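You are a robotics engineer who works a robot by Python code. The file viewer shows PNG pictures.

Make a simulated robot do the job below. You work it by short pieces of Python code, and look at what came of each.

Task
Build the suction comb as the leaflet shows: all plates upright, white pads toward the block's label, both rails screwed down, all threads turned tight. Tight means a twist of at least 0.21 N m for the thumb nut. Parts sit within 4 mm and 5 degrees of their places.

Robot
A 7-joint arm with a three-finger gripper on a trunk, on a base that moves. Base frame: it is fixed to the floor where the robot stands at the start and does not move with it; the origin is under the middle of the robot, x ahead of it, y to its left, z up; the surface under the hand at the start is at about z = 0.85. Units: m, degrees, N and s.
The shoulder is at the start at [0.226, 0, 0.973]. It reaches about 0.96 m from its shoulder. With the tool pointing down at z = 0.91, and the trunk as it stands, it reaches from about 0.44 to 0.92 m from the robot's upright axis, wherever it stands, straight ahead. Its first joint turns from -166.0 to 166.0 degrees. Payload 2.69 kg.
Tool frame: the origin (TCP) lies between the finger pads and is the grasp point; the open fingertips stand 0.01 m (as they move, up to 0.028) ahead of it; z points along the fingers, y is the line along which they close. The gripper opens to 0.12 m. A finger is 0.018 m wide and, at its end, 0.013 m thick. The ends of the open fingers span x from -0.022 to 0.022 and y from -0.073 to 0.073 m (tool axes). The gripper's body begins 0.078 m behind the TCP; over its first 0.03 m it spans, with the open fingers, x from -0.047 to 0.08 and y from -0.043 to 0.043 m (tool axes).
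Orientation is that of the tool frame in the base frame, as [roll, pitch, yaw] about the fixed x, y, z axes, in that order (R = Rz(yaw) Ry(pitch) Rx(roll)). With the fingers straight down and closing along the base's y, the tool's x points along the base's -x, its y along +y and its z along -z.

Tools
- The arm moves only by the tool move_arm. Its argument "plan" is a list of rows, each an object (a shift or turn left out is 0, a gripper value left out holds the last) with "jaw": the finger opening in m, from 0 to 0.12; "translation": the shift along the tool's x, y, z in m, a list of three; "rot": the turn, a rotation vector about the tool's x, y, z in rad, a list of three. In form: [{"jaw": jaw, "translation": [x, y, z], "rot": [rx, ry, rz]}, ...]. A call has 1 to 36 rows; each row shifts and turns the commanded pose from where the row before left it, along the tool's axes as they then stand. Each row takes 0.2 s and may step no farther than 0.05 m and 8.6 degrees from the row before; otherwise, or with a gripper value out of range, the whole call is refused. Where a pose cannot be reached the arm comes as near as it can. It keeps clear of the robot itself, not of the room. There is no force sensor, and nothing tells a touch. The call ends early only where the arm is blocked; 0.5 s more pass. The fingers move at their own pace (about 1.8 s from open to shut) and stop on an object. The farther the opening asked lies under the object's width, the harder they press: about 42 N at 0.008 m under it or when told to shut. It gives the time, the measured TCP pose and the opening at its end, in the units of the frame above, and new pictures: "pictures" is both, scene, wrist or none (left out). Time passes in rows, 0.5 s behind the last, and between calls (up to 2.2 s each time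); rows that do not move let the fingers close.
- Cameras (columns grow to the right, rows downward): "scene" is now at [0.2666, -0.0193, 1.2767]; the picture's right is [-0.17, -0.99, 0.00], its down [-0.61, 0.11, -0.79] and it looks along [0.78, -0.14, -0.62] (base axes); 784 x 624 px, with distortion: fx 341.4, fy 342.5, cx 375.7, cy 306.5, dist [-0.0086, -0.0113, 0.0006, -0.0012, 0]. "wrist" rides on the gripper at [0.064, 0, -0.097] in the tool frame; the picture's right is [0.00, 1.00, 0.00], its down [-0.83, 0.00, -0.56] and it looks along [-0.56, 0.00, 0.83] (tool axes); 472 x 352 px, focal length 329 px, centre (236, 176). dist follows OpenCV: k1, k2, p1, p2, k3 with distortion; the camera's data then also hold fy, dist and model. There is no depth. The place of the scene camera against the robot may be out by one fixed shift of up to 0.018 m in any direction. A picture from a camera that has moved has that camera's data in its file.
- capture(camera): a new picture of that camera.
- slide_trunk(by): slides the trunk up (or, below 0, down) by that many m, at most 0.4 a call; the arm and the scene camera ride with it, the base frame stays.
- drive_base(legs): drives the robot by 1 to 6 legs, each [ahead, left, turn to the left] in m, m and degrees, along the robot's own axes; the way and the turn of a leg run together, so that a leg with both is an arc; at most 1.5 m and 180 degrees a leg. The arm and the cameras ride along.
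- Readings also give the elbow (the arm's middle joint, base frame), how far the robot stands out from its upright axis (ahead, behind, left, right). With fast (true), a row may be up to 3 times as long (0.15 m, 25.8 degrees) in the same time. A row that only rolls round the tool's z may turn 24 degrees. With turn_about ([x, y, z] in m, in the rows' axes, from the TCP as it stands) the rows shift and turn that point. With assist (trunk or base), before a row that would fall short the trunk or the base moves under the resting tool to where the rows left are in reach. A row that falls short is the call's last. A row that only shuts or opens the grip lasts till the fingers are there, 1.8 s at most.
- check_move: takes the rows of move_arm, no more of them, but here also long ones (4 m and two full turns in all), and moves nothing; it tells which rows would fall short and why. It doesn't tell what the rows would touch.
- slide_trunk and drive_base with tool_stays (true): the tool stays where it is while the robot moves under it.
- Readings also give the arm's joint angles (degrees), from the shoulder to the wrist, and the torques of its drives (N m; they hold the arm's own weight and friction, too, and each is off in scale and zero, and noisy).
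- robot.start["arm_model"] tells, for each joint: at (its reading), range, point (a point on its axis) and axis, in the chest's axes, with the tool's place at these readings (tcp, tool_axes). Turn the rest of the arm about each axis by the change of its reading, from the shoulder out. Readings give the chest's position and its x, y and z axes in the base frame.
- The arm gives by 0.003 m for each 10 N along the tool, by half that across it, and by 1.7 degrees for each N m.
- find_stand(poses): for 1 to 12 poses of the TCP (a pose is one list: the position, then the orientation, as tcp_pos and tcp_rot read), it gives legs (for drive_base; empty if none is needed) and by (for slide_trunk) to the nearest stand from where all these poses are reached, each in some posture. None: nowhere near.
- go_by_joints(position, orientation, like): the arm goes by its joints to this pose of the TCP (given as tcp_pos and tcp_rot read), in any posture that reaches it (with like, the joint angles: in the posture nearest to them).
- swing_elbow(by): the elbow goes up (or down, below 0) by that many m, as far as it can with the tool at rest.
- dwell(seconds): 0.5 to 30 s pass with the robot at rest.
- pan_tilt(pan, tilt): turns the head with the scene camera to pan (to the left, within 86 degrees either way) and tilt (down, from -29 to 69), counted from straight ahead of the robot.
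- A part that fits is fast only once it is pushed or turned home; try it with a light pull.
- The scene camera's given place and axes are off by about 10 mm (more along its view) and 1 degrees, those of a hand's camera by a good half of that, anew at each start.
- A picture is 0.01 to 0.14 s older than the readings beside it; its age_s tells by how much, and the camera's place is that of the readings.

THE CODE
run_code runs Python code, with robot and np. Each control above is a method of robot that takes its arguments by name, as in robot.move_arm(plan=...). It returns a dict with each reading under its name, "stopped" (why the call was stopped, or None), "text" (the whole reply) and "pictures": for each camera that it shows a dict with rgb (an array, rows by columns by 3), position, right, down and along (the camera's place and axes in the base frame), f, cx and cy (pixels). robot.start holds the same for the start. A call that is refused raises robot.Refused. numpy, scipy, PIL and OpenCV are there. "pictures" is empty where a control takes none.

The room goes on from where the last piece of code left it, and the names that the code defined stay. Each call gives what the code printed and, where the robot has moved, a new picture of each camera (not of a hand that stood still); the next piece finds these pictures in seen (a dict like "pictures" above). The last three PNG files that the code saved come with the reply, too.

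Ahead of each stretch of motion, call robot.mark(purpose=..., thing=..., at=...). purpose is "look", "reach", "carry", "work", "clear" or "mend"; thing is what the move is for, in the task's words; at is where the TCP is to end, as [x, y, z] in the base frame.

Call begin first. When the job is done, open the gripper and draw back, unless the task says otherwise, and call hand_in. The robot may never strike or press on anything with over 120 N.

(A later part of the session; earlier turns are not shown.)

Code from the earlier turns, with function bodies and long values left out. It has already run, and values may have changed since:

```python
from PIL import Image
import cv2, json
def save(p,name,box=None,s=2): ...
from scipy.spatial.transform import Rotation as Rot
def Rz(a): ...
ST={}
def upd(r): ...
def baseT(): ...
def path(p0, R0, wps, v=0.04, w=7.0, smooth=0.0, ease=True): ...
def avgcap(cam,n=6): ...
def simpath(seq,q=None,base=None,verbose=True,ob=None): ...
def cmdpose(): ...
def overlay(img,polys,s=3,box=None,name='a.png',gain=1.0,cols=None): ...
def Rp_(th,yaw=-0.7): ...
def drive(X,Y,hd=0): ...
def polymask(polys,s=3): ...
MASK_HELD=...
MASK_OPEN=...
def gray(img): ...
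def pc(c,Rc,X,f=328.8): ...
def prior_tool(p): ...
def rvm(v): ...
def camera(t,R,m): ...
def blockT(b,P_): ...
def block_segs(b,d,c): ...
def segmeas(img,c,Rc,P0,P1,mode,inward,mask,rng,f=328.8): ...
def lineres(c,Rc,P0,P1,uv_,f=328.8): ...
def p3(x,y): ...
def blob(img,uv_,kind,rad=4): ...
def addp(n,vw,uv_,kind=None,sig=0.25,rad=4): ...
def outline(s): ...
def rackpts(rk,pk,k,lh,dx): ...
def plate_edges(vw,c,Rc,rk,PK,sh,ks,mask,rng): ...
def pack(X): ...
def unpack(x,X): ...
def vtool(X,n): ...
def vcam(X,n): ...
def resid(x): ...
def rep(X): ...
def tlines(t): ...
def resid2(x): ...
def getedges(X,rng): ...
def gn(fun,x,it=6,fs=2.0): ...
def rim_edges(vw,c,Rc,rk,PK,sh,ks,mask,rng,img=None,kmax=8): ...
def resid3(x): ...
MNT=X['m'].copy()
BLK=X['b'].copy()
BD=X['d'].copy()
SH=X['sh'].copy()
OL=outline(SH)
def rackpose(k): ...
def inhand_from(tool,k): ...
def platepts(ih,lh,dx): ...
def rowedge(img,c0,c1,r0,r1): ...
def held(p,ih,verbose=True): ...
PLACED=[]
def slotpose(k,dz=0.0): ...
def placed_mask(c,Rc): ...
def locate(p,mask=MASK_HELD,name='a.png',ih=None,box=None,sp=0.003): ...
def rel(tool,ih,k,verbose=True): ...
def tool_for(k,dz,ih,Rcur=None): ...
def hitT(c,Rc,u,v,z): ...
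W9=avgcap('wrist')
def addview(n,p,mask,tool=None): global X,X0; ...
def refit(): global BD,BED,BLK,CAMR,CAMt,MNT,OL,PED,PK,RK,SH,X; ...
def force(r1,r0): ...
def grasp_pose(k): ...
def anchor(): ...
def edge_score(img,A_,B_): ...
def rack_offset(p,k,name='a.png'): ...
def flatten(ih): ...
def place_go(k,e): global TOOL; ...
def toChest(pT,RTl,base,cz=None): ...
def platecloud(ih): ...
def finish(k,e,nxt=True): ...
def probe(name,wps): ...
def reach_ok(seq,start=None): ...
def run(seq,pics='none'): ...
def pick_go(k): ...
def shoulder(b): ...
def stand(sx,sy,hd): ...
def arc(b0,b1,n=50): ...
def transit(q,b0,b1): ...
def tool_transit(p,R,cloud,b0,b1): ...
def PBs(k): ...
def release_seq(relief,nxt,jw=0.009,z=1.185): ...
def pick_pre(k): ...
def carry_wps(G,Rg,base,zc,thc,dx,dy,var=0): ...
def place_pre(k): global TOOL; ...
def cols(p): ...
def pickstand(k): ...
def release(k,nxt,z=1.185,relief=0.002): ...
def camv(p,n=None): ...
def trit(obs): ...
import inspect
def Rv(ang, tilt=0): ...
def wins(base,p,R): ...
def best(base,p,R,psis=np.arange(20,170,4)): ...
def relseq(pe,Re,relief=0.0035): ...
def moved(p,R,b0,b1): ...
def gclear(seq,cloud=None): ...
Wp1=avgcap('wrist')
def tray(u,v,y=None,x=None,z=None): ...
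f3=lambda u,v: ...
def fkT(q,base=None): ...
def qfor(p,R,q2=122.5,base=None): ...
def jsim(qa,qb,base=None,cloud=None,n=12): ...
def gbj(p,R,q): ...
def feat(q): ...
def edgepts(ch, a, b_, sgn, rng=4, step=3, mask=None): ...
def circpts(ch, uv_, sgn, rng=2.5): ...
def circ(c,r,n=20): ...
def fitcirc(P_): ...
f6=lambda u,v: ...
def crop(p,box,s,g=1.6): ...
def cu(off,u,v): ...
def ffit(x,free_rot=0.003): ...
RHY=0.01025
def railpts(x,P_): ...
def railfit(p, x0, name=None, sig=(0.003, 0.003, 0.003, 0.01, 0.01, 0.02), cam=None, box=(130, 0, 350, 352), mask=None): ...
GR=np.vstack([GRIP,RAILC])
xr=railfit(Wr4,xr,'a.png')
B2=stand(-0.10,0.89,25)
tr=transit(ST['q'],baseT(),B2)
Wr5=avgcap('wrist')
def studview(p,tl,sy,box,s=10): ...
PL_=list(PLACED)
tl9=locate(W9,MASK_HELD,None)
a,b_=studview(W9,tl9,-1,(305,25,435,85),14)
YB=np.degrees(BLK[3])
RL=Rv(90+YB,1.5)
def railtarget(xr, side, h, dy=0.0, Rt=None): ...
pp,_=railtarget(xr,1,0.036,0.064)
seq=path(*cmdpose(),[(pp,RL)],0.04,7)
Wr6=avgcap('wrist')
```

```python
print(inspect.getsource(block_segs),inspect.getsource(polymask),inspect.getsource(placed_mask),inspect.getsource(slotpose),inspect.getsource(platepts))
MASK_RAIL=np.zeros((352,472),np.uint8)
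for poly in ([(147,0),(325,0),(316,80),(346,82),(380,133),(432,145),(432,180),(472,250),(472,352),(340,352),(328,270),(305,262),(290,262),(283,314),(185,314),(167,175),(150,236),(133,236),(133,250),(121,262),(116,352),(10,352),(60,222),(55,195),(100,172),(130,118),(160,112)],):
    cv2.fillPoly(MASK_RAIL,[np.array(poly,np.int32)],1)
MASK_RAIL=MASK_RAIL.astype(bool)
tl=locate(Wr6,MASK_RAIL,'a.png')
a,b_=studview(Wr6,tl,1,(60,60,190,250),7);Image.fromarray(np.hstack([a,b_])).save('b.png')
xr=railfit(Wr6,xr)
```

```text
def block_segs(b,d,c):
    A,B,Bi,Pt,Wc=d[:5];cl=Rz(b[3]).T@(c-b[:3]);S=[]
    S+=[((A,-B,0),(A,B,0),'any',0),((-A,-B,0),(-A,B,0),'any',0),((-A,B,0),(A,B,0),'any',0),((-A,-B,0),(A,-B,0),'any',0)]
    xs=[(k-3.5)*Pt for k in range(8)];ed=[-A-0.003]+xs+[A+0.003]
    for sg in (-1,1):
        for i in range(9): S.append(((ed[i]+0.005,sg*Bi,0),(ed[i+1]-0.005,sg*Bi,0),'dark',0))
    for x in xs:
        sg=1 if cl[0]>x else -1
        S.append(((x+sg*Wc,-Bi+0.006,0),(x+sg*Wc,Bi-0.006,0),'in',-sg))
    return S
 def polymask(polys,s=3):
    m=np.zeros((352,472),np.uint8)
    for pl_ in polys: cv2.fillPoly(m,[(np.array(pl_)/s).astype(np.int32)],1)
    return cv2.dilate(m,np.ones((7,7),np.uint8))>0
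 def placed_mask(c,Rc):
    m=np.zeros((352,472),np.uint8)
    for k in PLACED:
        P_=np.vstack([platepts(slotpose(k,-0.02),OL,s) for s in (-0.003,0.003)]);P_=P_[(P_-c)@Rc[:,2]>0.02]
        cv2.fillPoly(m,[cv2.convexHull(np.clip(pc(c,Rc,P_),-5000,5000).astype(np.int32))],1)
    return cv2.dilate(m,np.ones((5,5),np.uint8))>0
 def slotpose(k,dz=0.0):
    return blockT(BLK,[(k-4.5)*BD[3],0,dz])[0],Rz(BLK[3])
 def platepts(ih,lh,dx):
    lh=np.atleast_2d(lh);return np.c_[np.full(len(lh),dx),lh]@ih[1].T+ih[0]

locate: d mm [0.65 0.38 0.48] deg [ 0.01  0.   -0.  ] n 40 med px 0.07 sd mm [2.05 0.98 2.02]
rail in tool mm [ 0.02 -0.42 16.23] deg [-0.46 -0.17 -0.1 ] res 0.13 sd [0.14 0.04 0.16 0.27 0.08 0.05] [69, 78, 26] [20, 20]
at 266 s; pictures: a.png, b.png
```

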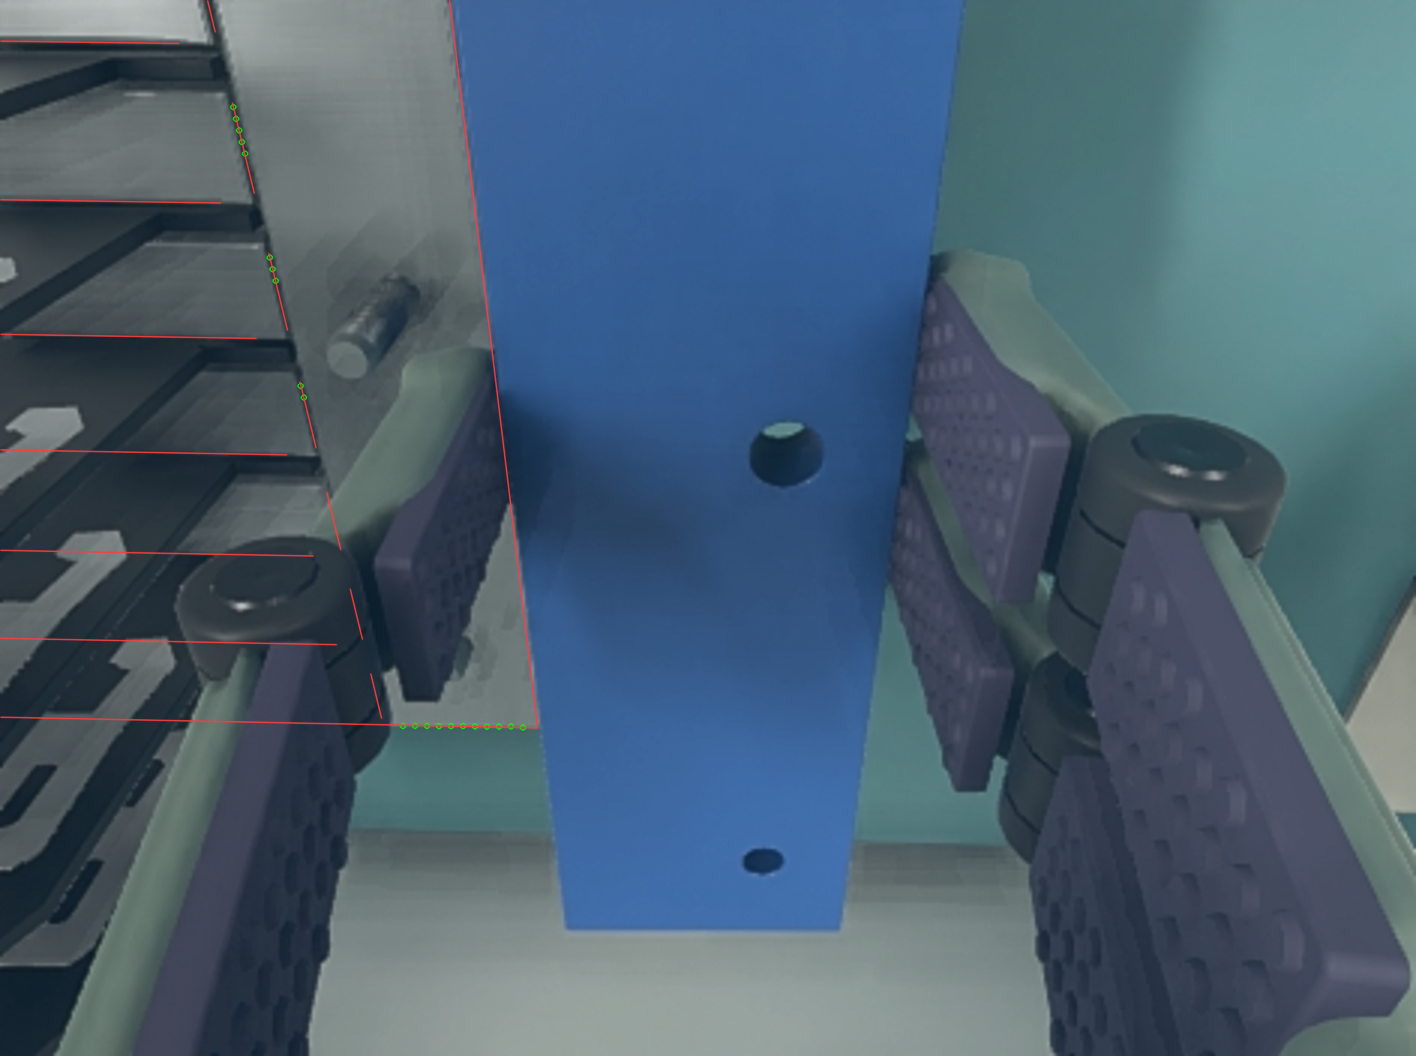

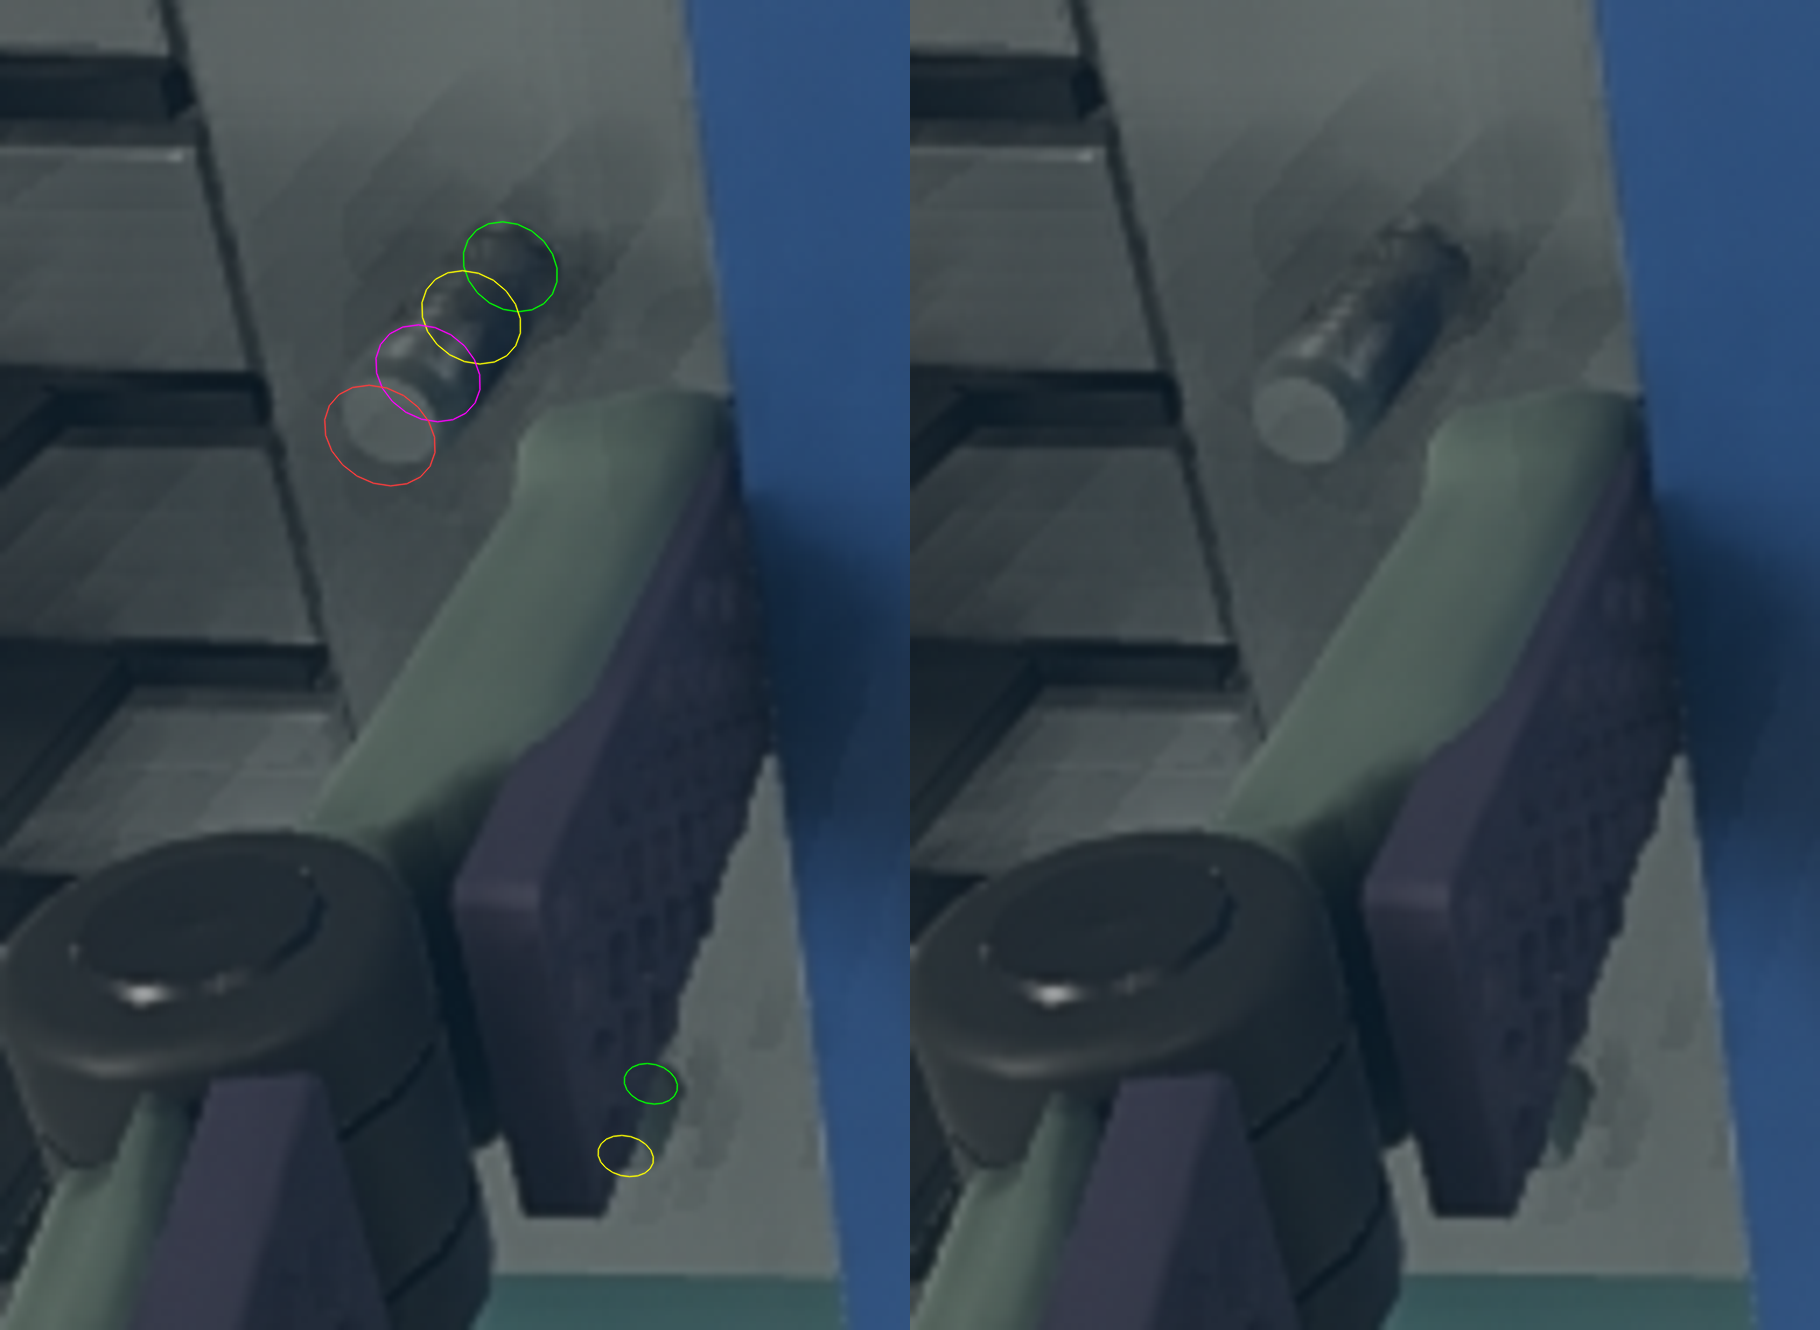

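```python
HS=0.0282
def locate2(p,side,mask,name='a.png',box=None,stud=True,s=4,t0R0=None,sp=0.003,yr=(0.060,0.075)):
    t0,R0=t0R0 or prior_tool(p);img=p['rgb'];x=np.zeros(6);tl=lambda x:(t0+x[:3],rvm(x[3:])@R0);A,B,Bi,Pt,Wc=BD
    for rng,fs in ((4,10),(2.5,4),(1.5,2)):
        c,Rc=camera(*tl(x),MNT);cl=Rz(BLK[3]).T@(c-BLK[:3]);E=[];xs=[(k-3.5)*Pt for k in range(8)];ed=[-A-0.003]+xs+[A+0.003];S=[]
        S+=[((sx*A,side*(Bi+0.002),0),(sx*A,side*(B-0.002),0),'any',0) for sx in (-1,1)]+[((-A,side*B,0),(A,side*B,0),'any',0)]
        S+=[((ed[i]+0.005,side*Bi,0),(ed[i+1]-0.005,side*Bi,0),'dark',0) for i in range(9)]
        for x_ in xs:
            sg=1 if cl[0]>x_ else -1
            if abs(cl[0]-x_)>0.012: S.append(((x_+sg*Wc,side*yr[0],0),(x_+sg*Wc,side*yr[1],0),'in',-sg))
        for s_ in S:
            P_=blockT(BLK,s_[:2]);u_=segmeas(img,c,Rc,P_[0],P_[1],s_[2],np.array([s_[3],0,0.]),mask,rng)
            if len(u_)>1: E.append((P_,u_))
        sc=blockT(BLK,[[0,side*0.1,HS]])[0];us=circpts(img.astype(float).mean(2),pc(c,Rc,circ(sc,0.003)),-1 if stud is True else stud,rng+0.5) if stud else []
        def f(x):
            c,Rc=camera(*tl(x),MNT);r=[x[:3]/sp,x[3:]/0.002]+[lineres(c,Rc,P_[0],P_[1],u_)/(0.25*np.sqrt(max(1,len(u_)/4))) for P_,u_ in E]
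            if len(us)>6: r.append((np.linalg.norm(np.array([hitT(c,Rc,*u,sc[2]) for u in us])-sc,axis=1)-0.003)/(0.00015*np.sqrt(len(us)/4)))
            return np.concatenate(r)
        x,C_,rr=gn(f,x,3,fs)
    c,Rc=camera(*tl(x),MNT)
    print('locate2: d mm',(x[:3]*1000).round(2),'deg',np.degrees(x[3:]).round(2),'n',len(rr),'res',np.median(np.abs(rr[6:])).round(2),'sd mm',(np.sqrt(np.diag(C_))[:3]*1000).round(2))
    if name:
        pl_=[[u] for e in E for u in e[1][::2]]+[[u] for u in us[::2]];n0=len(pl_);pl_+=[pc(c,Rc,P_) for P_,_ in E]
        overlay(img,pl_,s,box,name,1.6,[(0,255,0)]*n0+[(255,60,60)]*len(E))
    return tl(x)
tl=locate2(Wr6,1,MASK_RAIL,'a.png',(0,0,200,260),s=6)
toBlk=lambda P_:(np.atleast_2d(P_)-BLK[:3])@Rz(BLK[3])
def railinblk(tl,xr):
    o=toBlk(railpts(xr,[[.08,RHY,.0132],[0,RHY,.0132],[-.08,RHY,.0132]])@tl[1].T+tl[0]);th=toBlk(np.array([[.0008,-.038,.025],[.0008,-.040,-.026],[.0008,-.035,-.08]])@tl[1].T+tl[0])
    print('holes (block mm)',(o*1000).round(1).tolist(),'\nthumb tip/knuckle/base',(th*1000).round(1).tolist());return o
railinblk(tl,xr)
tp=locate2(Wp1,1,MASK_OPEN&False|polymask([[(350,345),(480,345),(490,480),(380,720),(100,700),(100,560),(250,520)]]),None,stud=False,yr=(0.066,0.075))
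c,Rc=camera(*tp,MNT);pl_=[pc(c,Rc,platepts(slotpose(k,-0.0197),OL[[5,6]],s_)) for k in range(1,9) for s_ in (-.0015,.0015)]
overlay(Wp1['rgb'],pl_,8,(0,0,200,190),'b.png',2.2)
```

```text
locate2: d mm [ 1.15 -0.22 -0.37] deg [ 0.1  -0.11 -0.03] n 141 res 0.27 sd mm [0.14 0.15 0.23]
holes (block mm) [[-79.9, 163.9, 41.0], [0.1, 164.2, 41.3], [80.1, 164.4, 41.7]] 
thumb tip/knuckle/base [[-0.6, 116.4, 46.7], [-0.7, 115.4, 97.7], [-0.8, 121.6, 151.6]]
locate2: d mm [ 0.28 -0.3  -0.23] deg [ 0.03 -0.05  0.01] n 140 res 0.17 sd mm [0.48 0.51 0.48]
at 266 s; pictures: a.png, b.png
```

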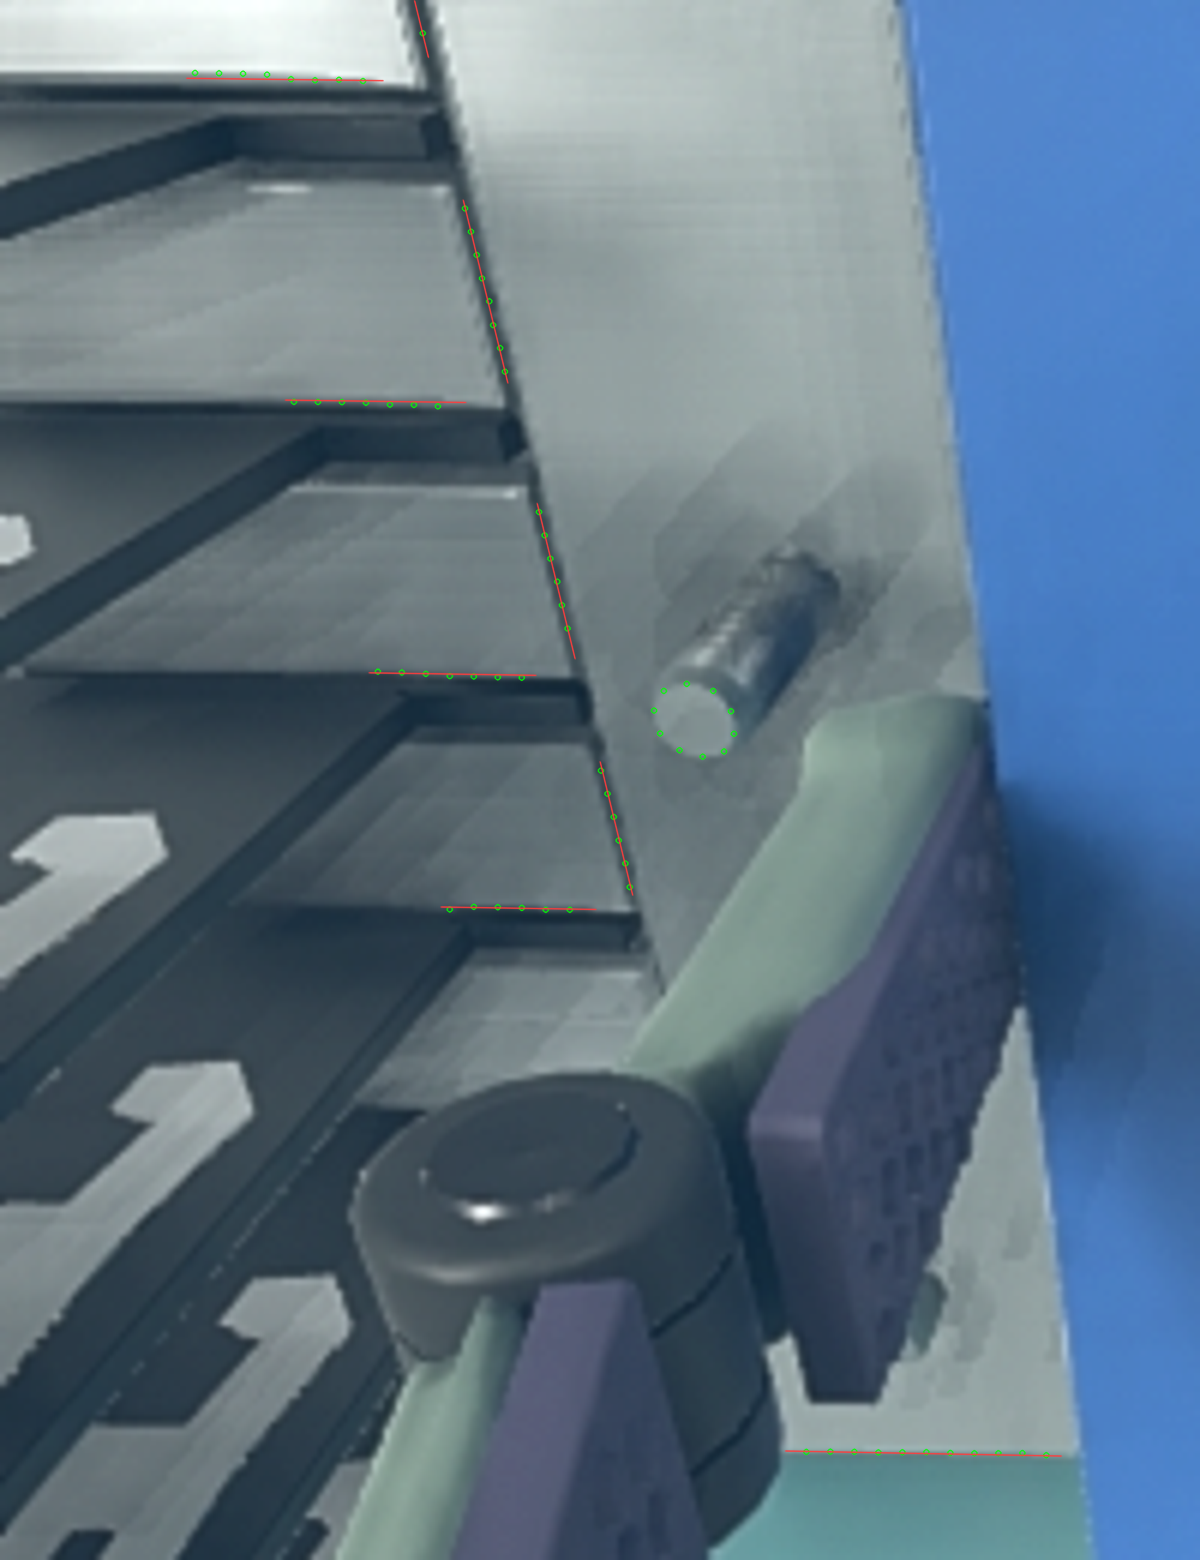

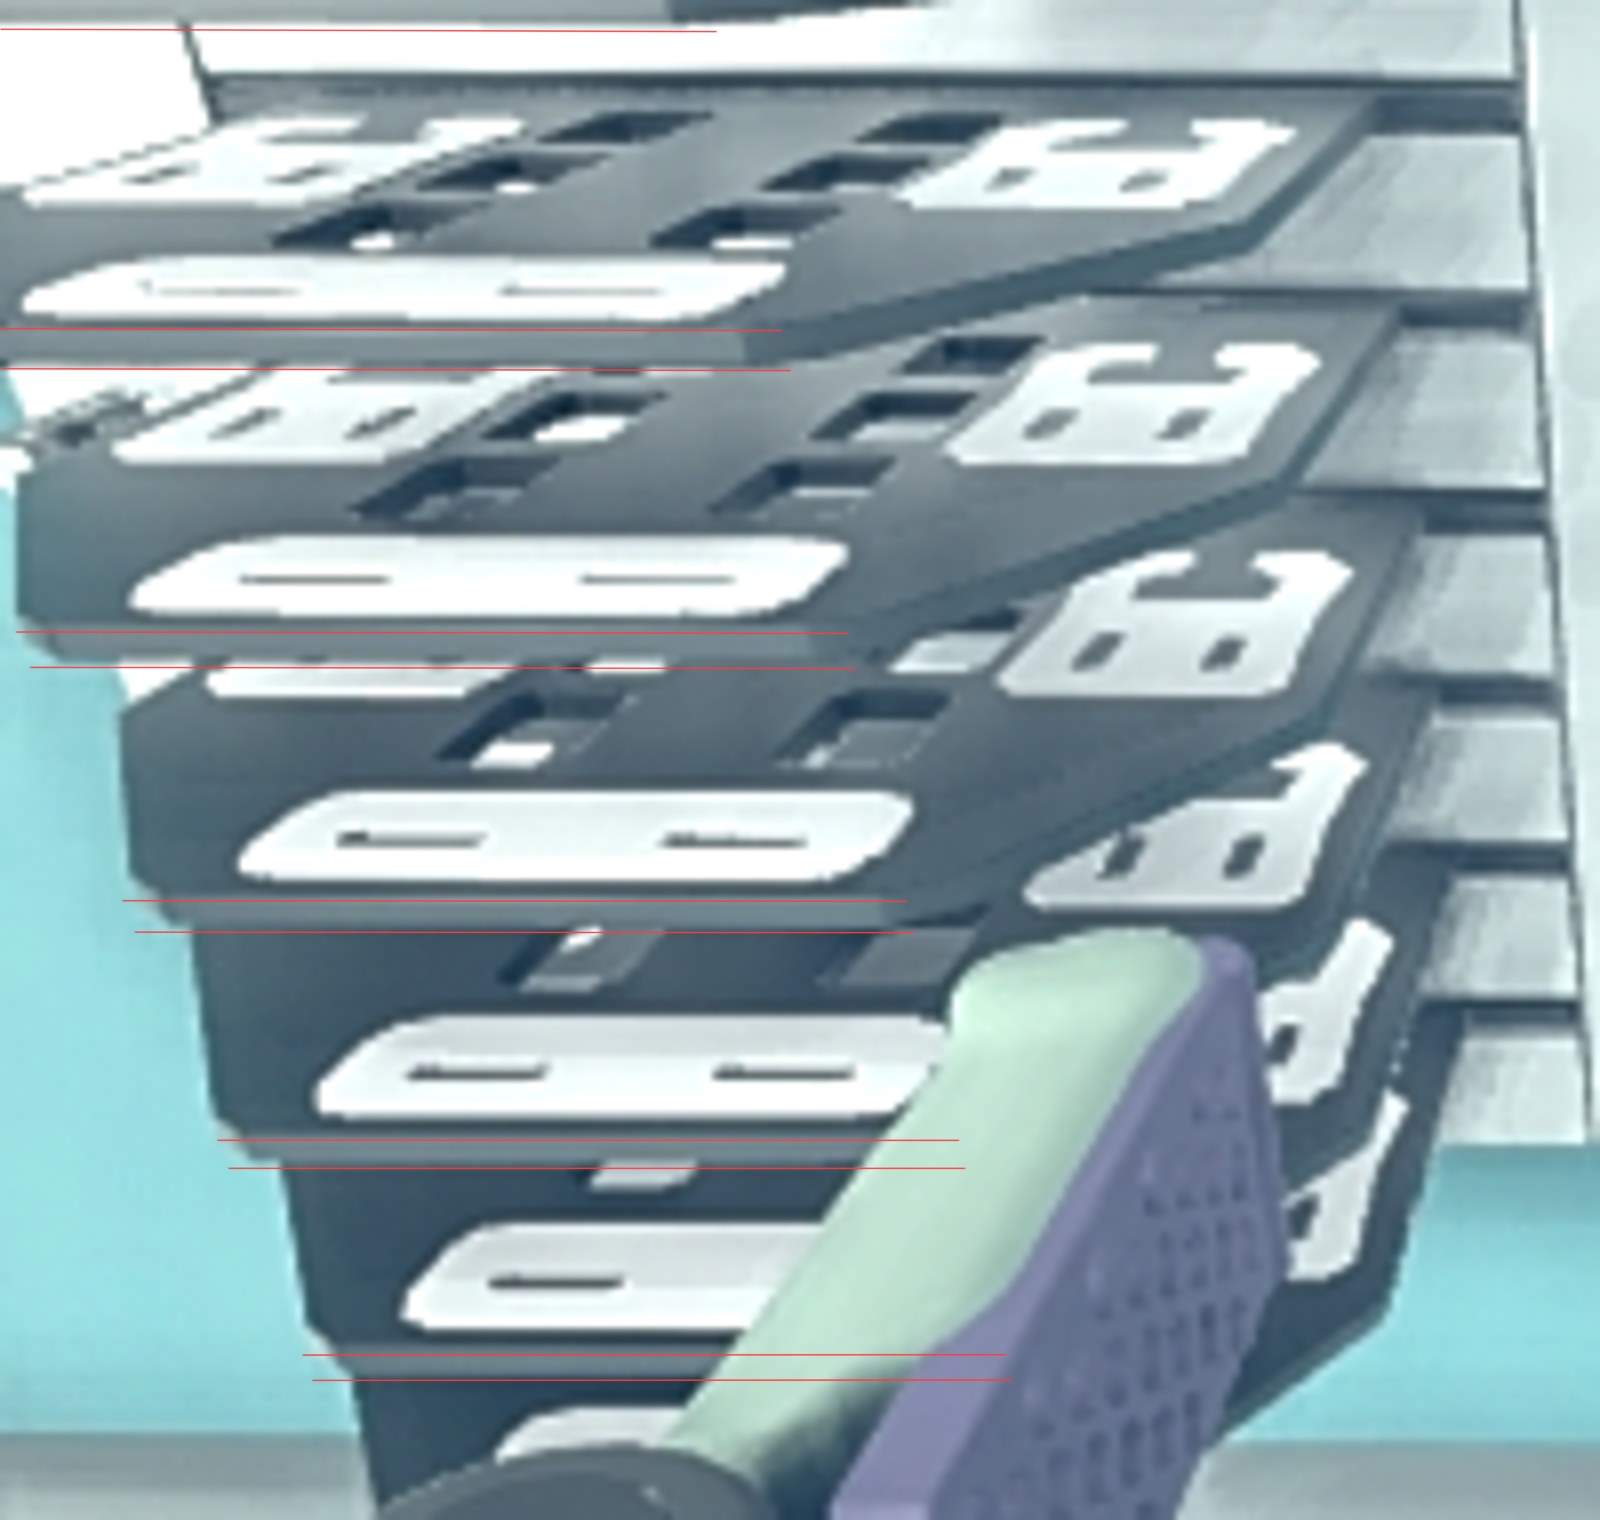

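```python
def rel(tl,pt,Rt):
    # command that brings the measured tool pose tl to (pt,Rt)
    p0,R0=cmdpose();return p0+(pt-tl[0]),Rt@tl[1].T@R0
xrL=np.array([0,-0.0004,0.0162,0,np.radians(-0.2),np.radians(-0.1)])
RLt=Rv(90+YB,1.5)@rvm([0,-xrL[4],-xrL[5]])
pt,_=railtarget(xrL,1,0.0335,0.0003,RLt);pc_,Rc_=rel(tl,pt,RLt)
p0,R0=cmdpose();print((pc_-p0)*1000,np.degrees(Rot.from_matrix(Rc_@R0.T).as_rotvec()))
seq=path(p0,R0,[(pc_+[0,0.016,0],Rc_)],0.02,5)+[(pc_+[0,0.009,0],Rc_,None),(pc_+[0,0.003,0],Rc_,None),(pc_,Rc_,None)]
r0=dict(ST['r']);run(seq);Wr7=avgcap('wrist');save(Wr7,'a.png',None,3);print(force(ST['r'],r0))
```

```text
[ -0.4381 -63.6453  -7.7061] [-0.2989  0.2893 -0.1832]
t 267.9 stop None | p [0.4742 0.8299 0.944 ] z [-0.004 -0.031 -1.   ] y [ 0.006  0.999 -0.031] w 0.0504 
 q [-13.8, 105.4, 86.3, 82.6, 73.8, 94.4, 135.4] tq [-0.07, 21.08, -11.36, -2.52, -0.11, 0.15, -0.05] elb [0.197 1.065 1.134] base [-0.2965  0.7821 25.1301] chest z 1.0388
 err mm [1.7 0.4 3.6] deg [ 0.   -0.09  0.2 ] rows 7 []
[ 0.8365 -0.7745 -0.9085]
at 268 s; pictures: scene, wrist, a.png
```

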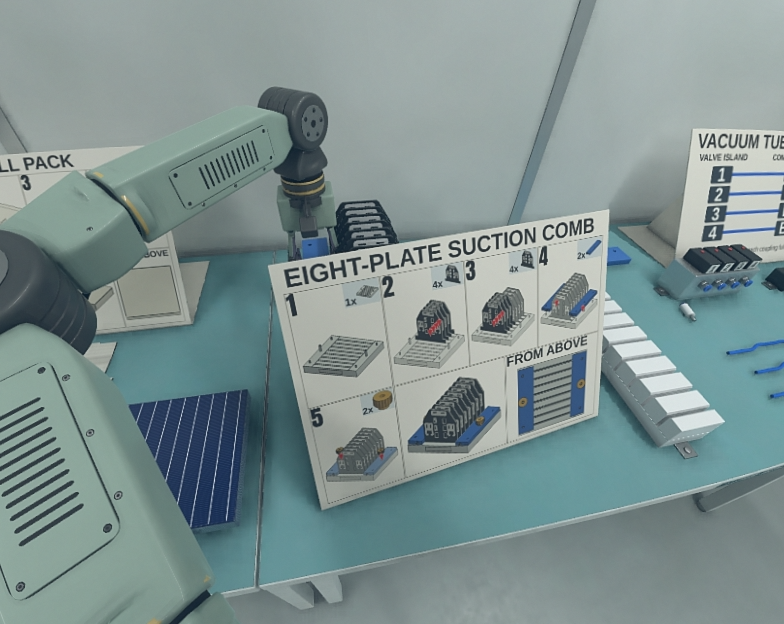

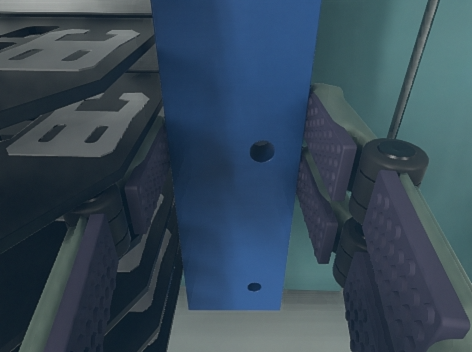

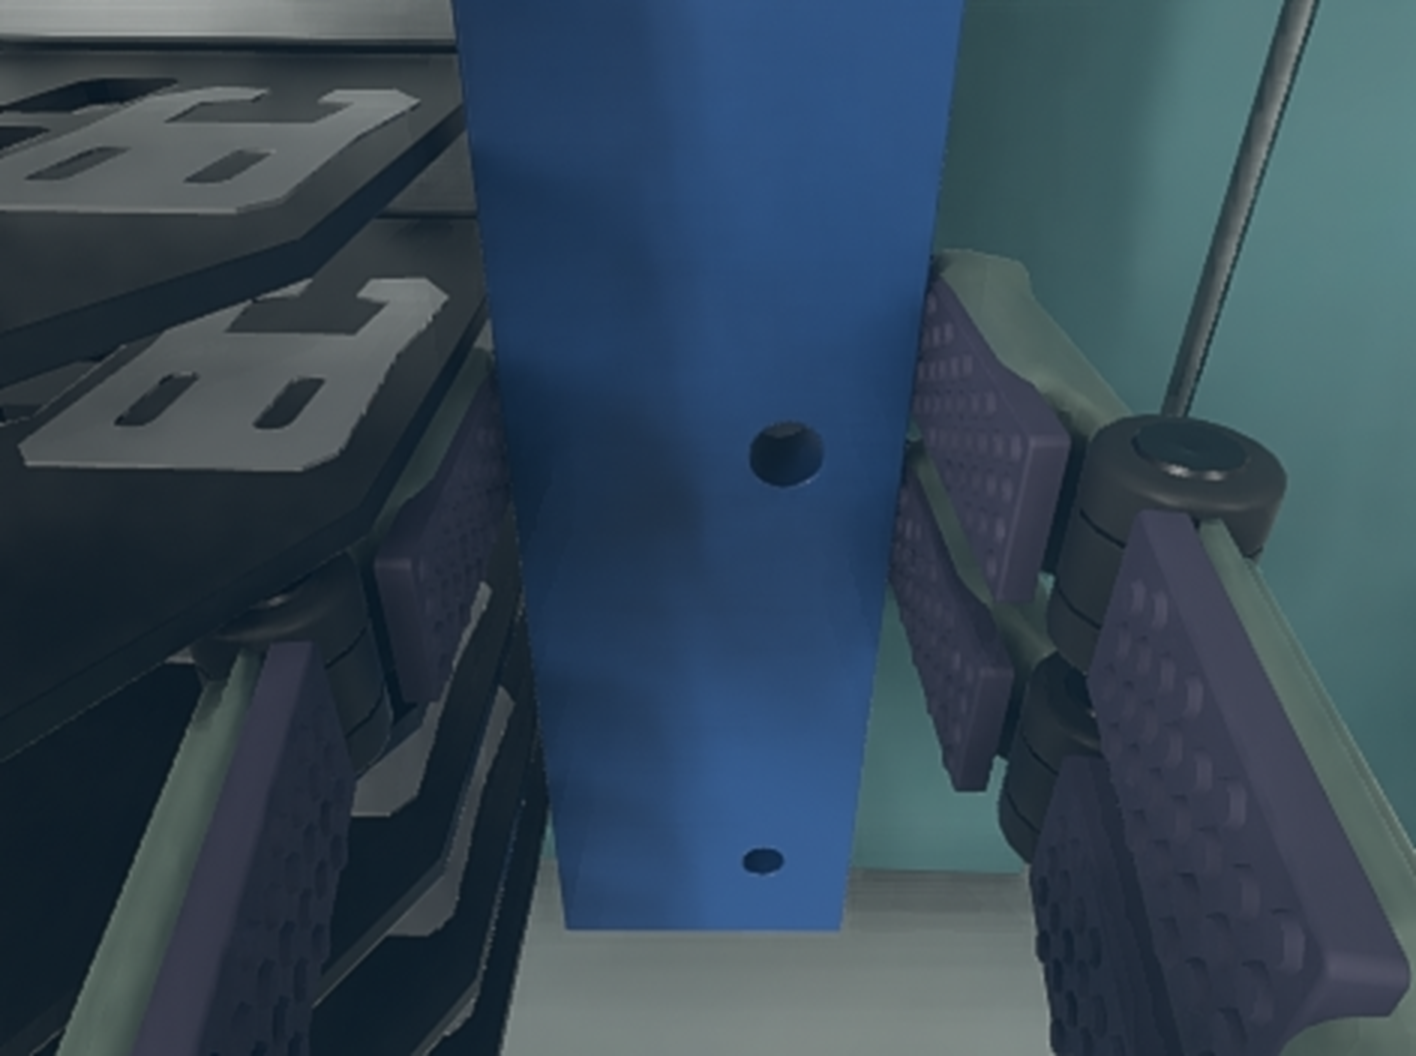

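```python
def platelines(side,ks,PO):
    S=[]
    for k in ks:
        ih=slotpose(k,-0.0197);dy,ln=PO.get(k,(0,0))
        for s_ in (-.0015,.0015):
            pts=np.array([[side*SH[4],0.021],[side*SH[4],SH[2]],[side*SH[5],SH[0]]]);P_=platepts(ih,pts+[dy,0],s_);P_[:,0]+=ln*pts[:,1]
            S+=[(k,s_,0,P_[:2]),(k,s_,1,P_[1:])]
    return S
def clipz(c,Rc,P_):
    t=np.linspace(0,1,30)[:,None];Q=P_[0]+(P_[1]-P_[0])*t;Q=Q[(Q-c)@Rc[:,2]>0.025];return pc(c,Rc,Q) if len(Q)>1 else np.zeros((2,2))
def plview(p,tl,side,ks,PO={},box=(0,0,200,352),s=5,g=2.8):
    c,Rc=camera(*tl,MNT);pl_=[clipz(c,Rc,x[3]) for x in platelines(side,ks,PO)];n0=len(pl_)
    cl=toBlk(c)[0]
    pl_+=[clipz(c,Rc,blockT(BLK,[[(k-4.5)*BD[3]+np.sign(cl[0]-(k-4.5)*BD[3])*BD[4],side*y,0] for y in (0,0.075)])) for k in ks]
    return overlay(p['rgb'],pl_,s,box,None,g,[(255,60,60)]*n0+[(255,255,0)]*len(ks))
t7=prior_tool(Wr7);t6=prior_tool(Wr6);print((tl[0]-t6[0])*1000)
tl7=(t7[0]+tl[0]-t6[0],tl[1]@t6[1].T@t7[1]);railinblk(tl7,xrL)
Image.fromarray(np.hstack([plview(Wr6,tl,1,[3,4,5,6],box=(0,0,190,352)),plview(Wr7,tl7,1,[3,4,5,6],box=(0,0,190,352))])).save('a.png')
```

```text
[ 1.1498 -0.2169 -0.3729]
holes (block mm) [[-77.2, 99.9, 31.7], [2.8, 100.0, 31.8], [82.8, 100.1, 32.0]] 
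thumb tip/knuckle/base [[2.0, 52.3, 37.6], [2.1, 51.8, 88.7], [2.2, 58.4, 142.5]]
at 268 s; pictures: a.png
```

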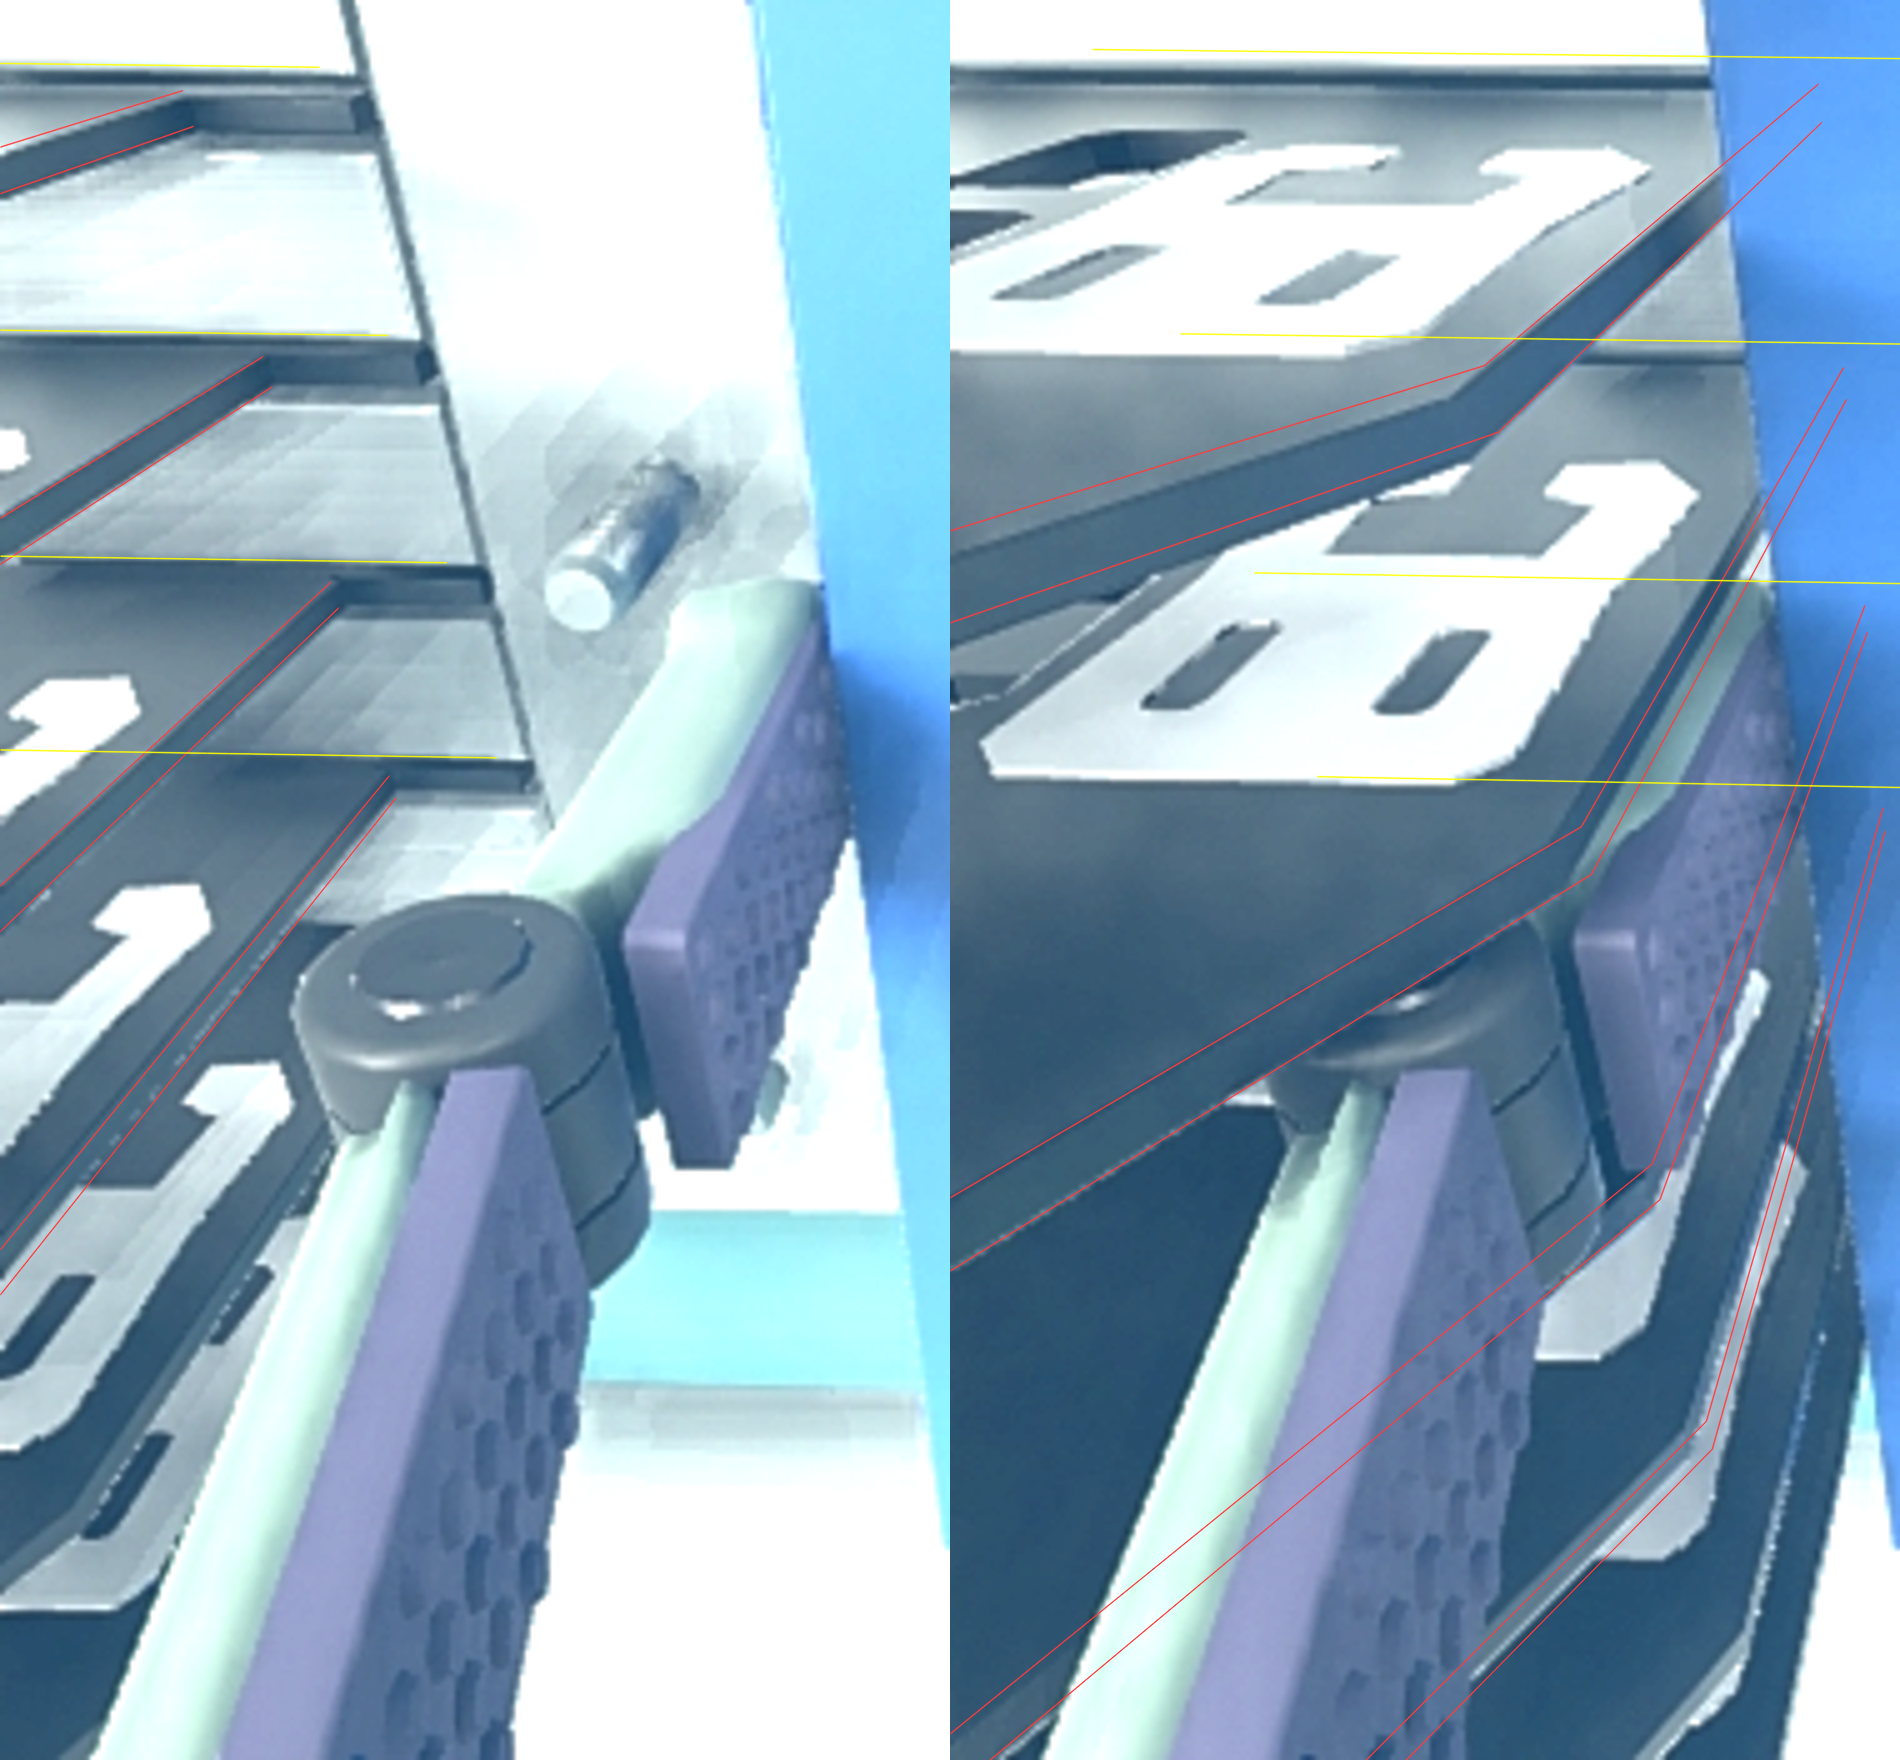

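```python
def jointfit(pA,tlA,pB,tB0,side,ks,maskA,maskB,PO0=None,name='a.png',box=(0,0,190,352),sp=0.002,skip=()):
    nk=len(ks);x=np.zeros(6+2*nk)
    tB=lambda x:(tB0[0]+x[:3],rvm(x[3:6])@tB0[1]);PO=lambda x:{k:(x[6+2*i],x[7+2*i]) for i,k in enumerate(ks)}
    def vis(c,k,P_):
        # drop points hidden behind nearer plates
        ok=np.ones(len(P_),bool);cl=toBlk(c)[0];Q=toBlk(P_)
        for j in range(1,9):
            xj=(j-4.5)*BD[3]
            if j==k: continue
            for s_ in (-.002,.002):
                t=(xj+s_-cl[0])/(Q[:,0]-cl[0]);H=cl+t[:,None]*(Q-cl);hw=np.interp(H[:,2]+0.0197,[0,SH[2],SH[0],SH[0]+.003],[SH[4],SH[4],SH[5],-1])
                ok&=~((t>0)&(t<0.97)&(np.abs(H[:,1])<hw+0.0015))
        return ok
    for rng,fs in ((5,10),(3,4),(2,2)):
        E=[]
        for v,(p,t_,mk) in enumerate(((pA,tlA,maskA),(pB,tB(x),maskB))):
            c,Rc=camera(*t_,MNT);cl=toBlk(c)[0];img=np.clip(p['rgb']*2.5,0,255)
            Ls=[(i,L[0],L[3],'any',0) for i,L in enumerate(platelines(side,ks,PO(x))) if L[2]==0 and (v,L[0]) not in skip]
            if v==1:
                for k in ks:
                    x_=(k-4.5)*BD[3];sg=np.sign(cl[0]-x_);Ls.append((-1,k,blockT(BLK,[[x_+sg*BD[4],side*y,0] for y in (-0.03,0.06)]),'in',-sg))
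            for i,k,P_,mode,inw in Ls:
                Q=P_[0]+(P_[1]-P_[0])*np.linspace(0.04,0.96,40)[:,None];ok=vis(c,k,Q)
                if ok.sum()<4: continue
                Q=Q[ok];u_=segmeas(img if mode=='any' else p['rgb'],c,Rc,Q[0],Q[-1],mode,np.array([inw,0,0.]),mk,rng if v else min(rng,2.5))
                if len(u_)>3: E.append((v,i,P_,u_))
        def f(x):
            cs=[camera(*tlA,MNT),camera(*tB(x),MNT)];PLn=platelines(side,ks,PO(x));r=[x[:3]/sp,x[3:6]/0.002,x[6::2]/0.0008,x[7::2]/0.003]
            for v,i,P_,u_ in E:
                P_=PLn[i][3] if i>=0 else P_;r.append(lineres(*cs[v],P_[0],P_[1],u_)/(0.35*np.sqrt(max(1,len(u_)/4))))
            return np.concatenate(r)
        x,C_,rr=gn(f,x,3,fs)
    print('d mm',(x[:3]*1000).round(2),'deg',np.degrees(x[3:6]).round(2),'sd',(np.sqrt(np.diag(C_))[:3]*1000).round(2),'dy',(x[6::2]*1000).round(1),'lean@100',(x[7::2]*100).round(2),'res',np.median(np.abs(rr[6+2*nk:])).round(2))
    ims=[]
    for v,(p,t_) in enumerate(((pA,tlA),(pB,tB(x)))):
        im=plview(p,t_,side,ks,PO(x),box)
        for e in E:
            if e[0]==v:
                for u in e[3][::2]: cv2.circle(im,tuple(((u-box[:2]+.5)*5-.5).round().astype(int).tolist()),2,(0,255,0),1)
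        ims.append(im)
    if name: Image.fromarray(np.hstack(ims)).save(name)
    return tB(x),PO(x)
tl7b,PO=jointfit(Wr6,tl,Wr7,(tl7[0]-[0.0013,0,0],tl7[1]),1,[3,4,5,6],MASK_RAIL,MASK_RAIL);railinblk(tl7b,xrL)
```

```text
d mm [ 2.47 -0.41 -4.81] deg [ 0.05  0.2  -0.92] sd [0.14 0.14 0.57] dy [ 1.1 -0.2  0.5 -0.6] lean@100 [ 0.3  -0.12 -0.24 -0.16] res 0.33
holes (block mm) [[-76.0, 100.8, 27.2], [4.0, 99.7, 27.0], [84.0, 98.5, 26.9]] 
thumb tip/knuckle/base [[2.4, 52.0, 32.8], [2.7, 51.4, 83.8], [3.1, 57.9, 137.7]]
at 268 s; pictures: a.png
```

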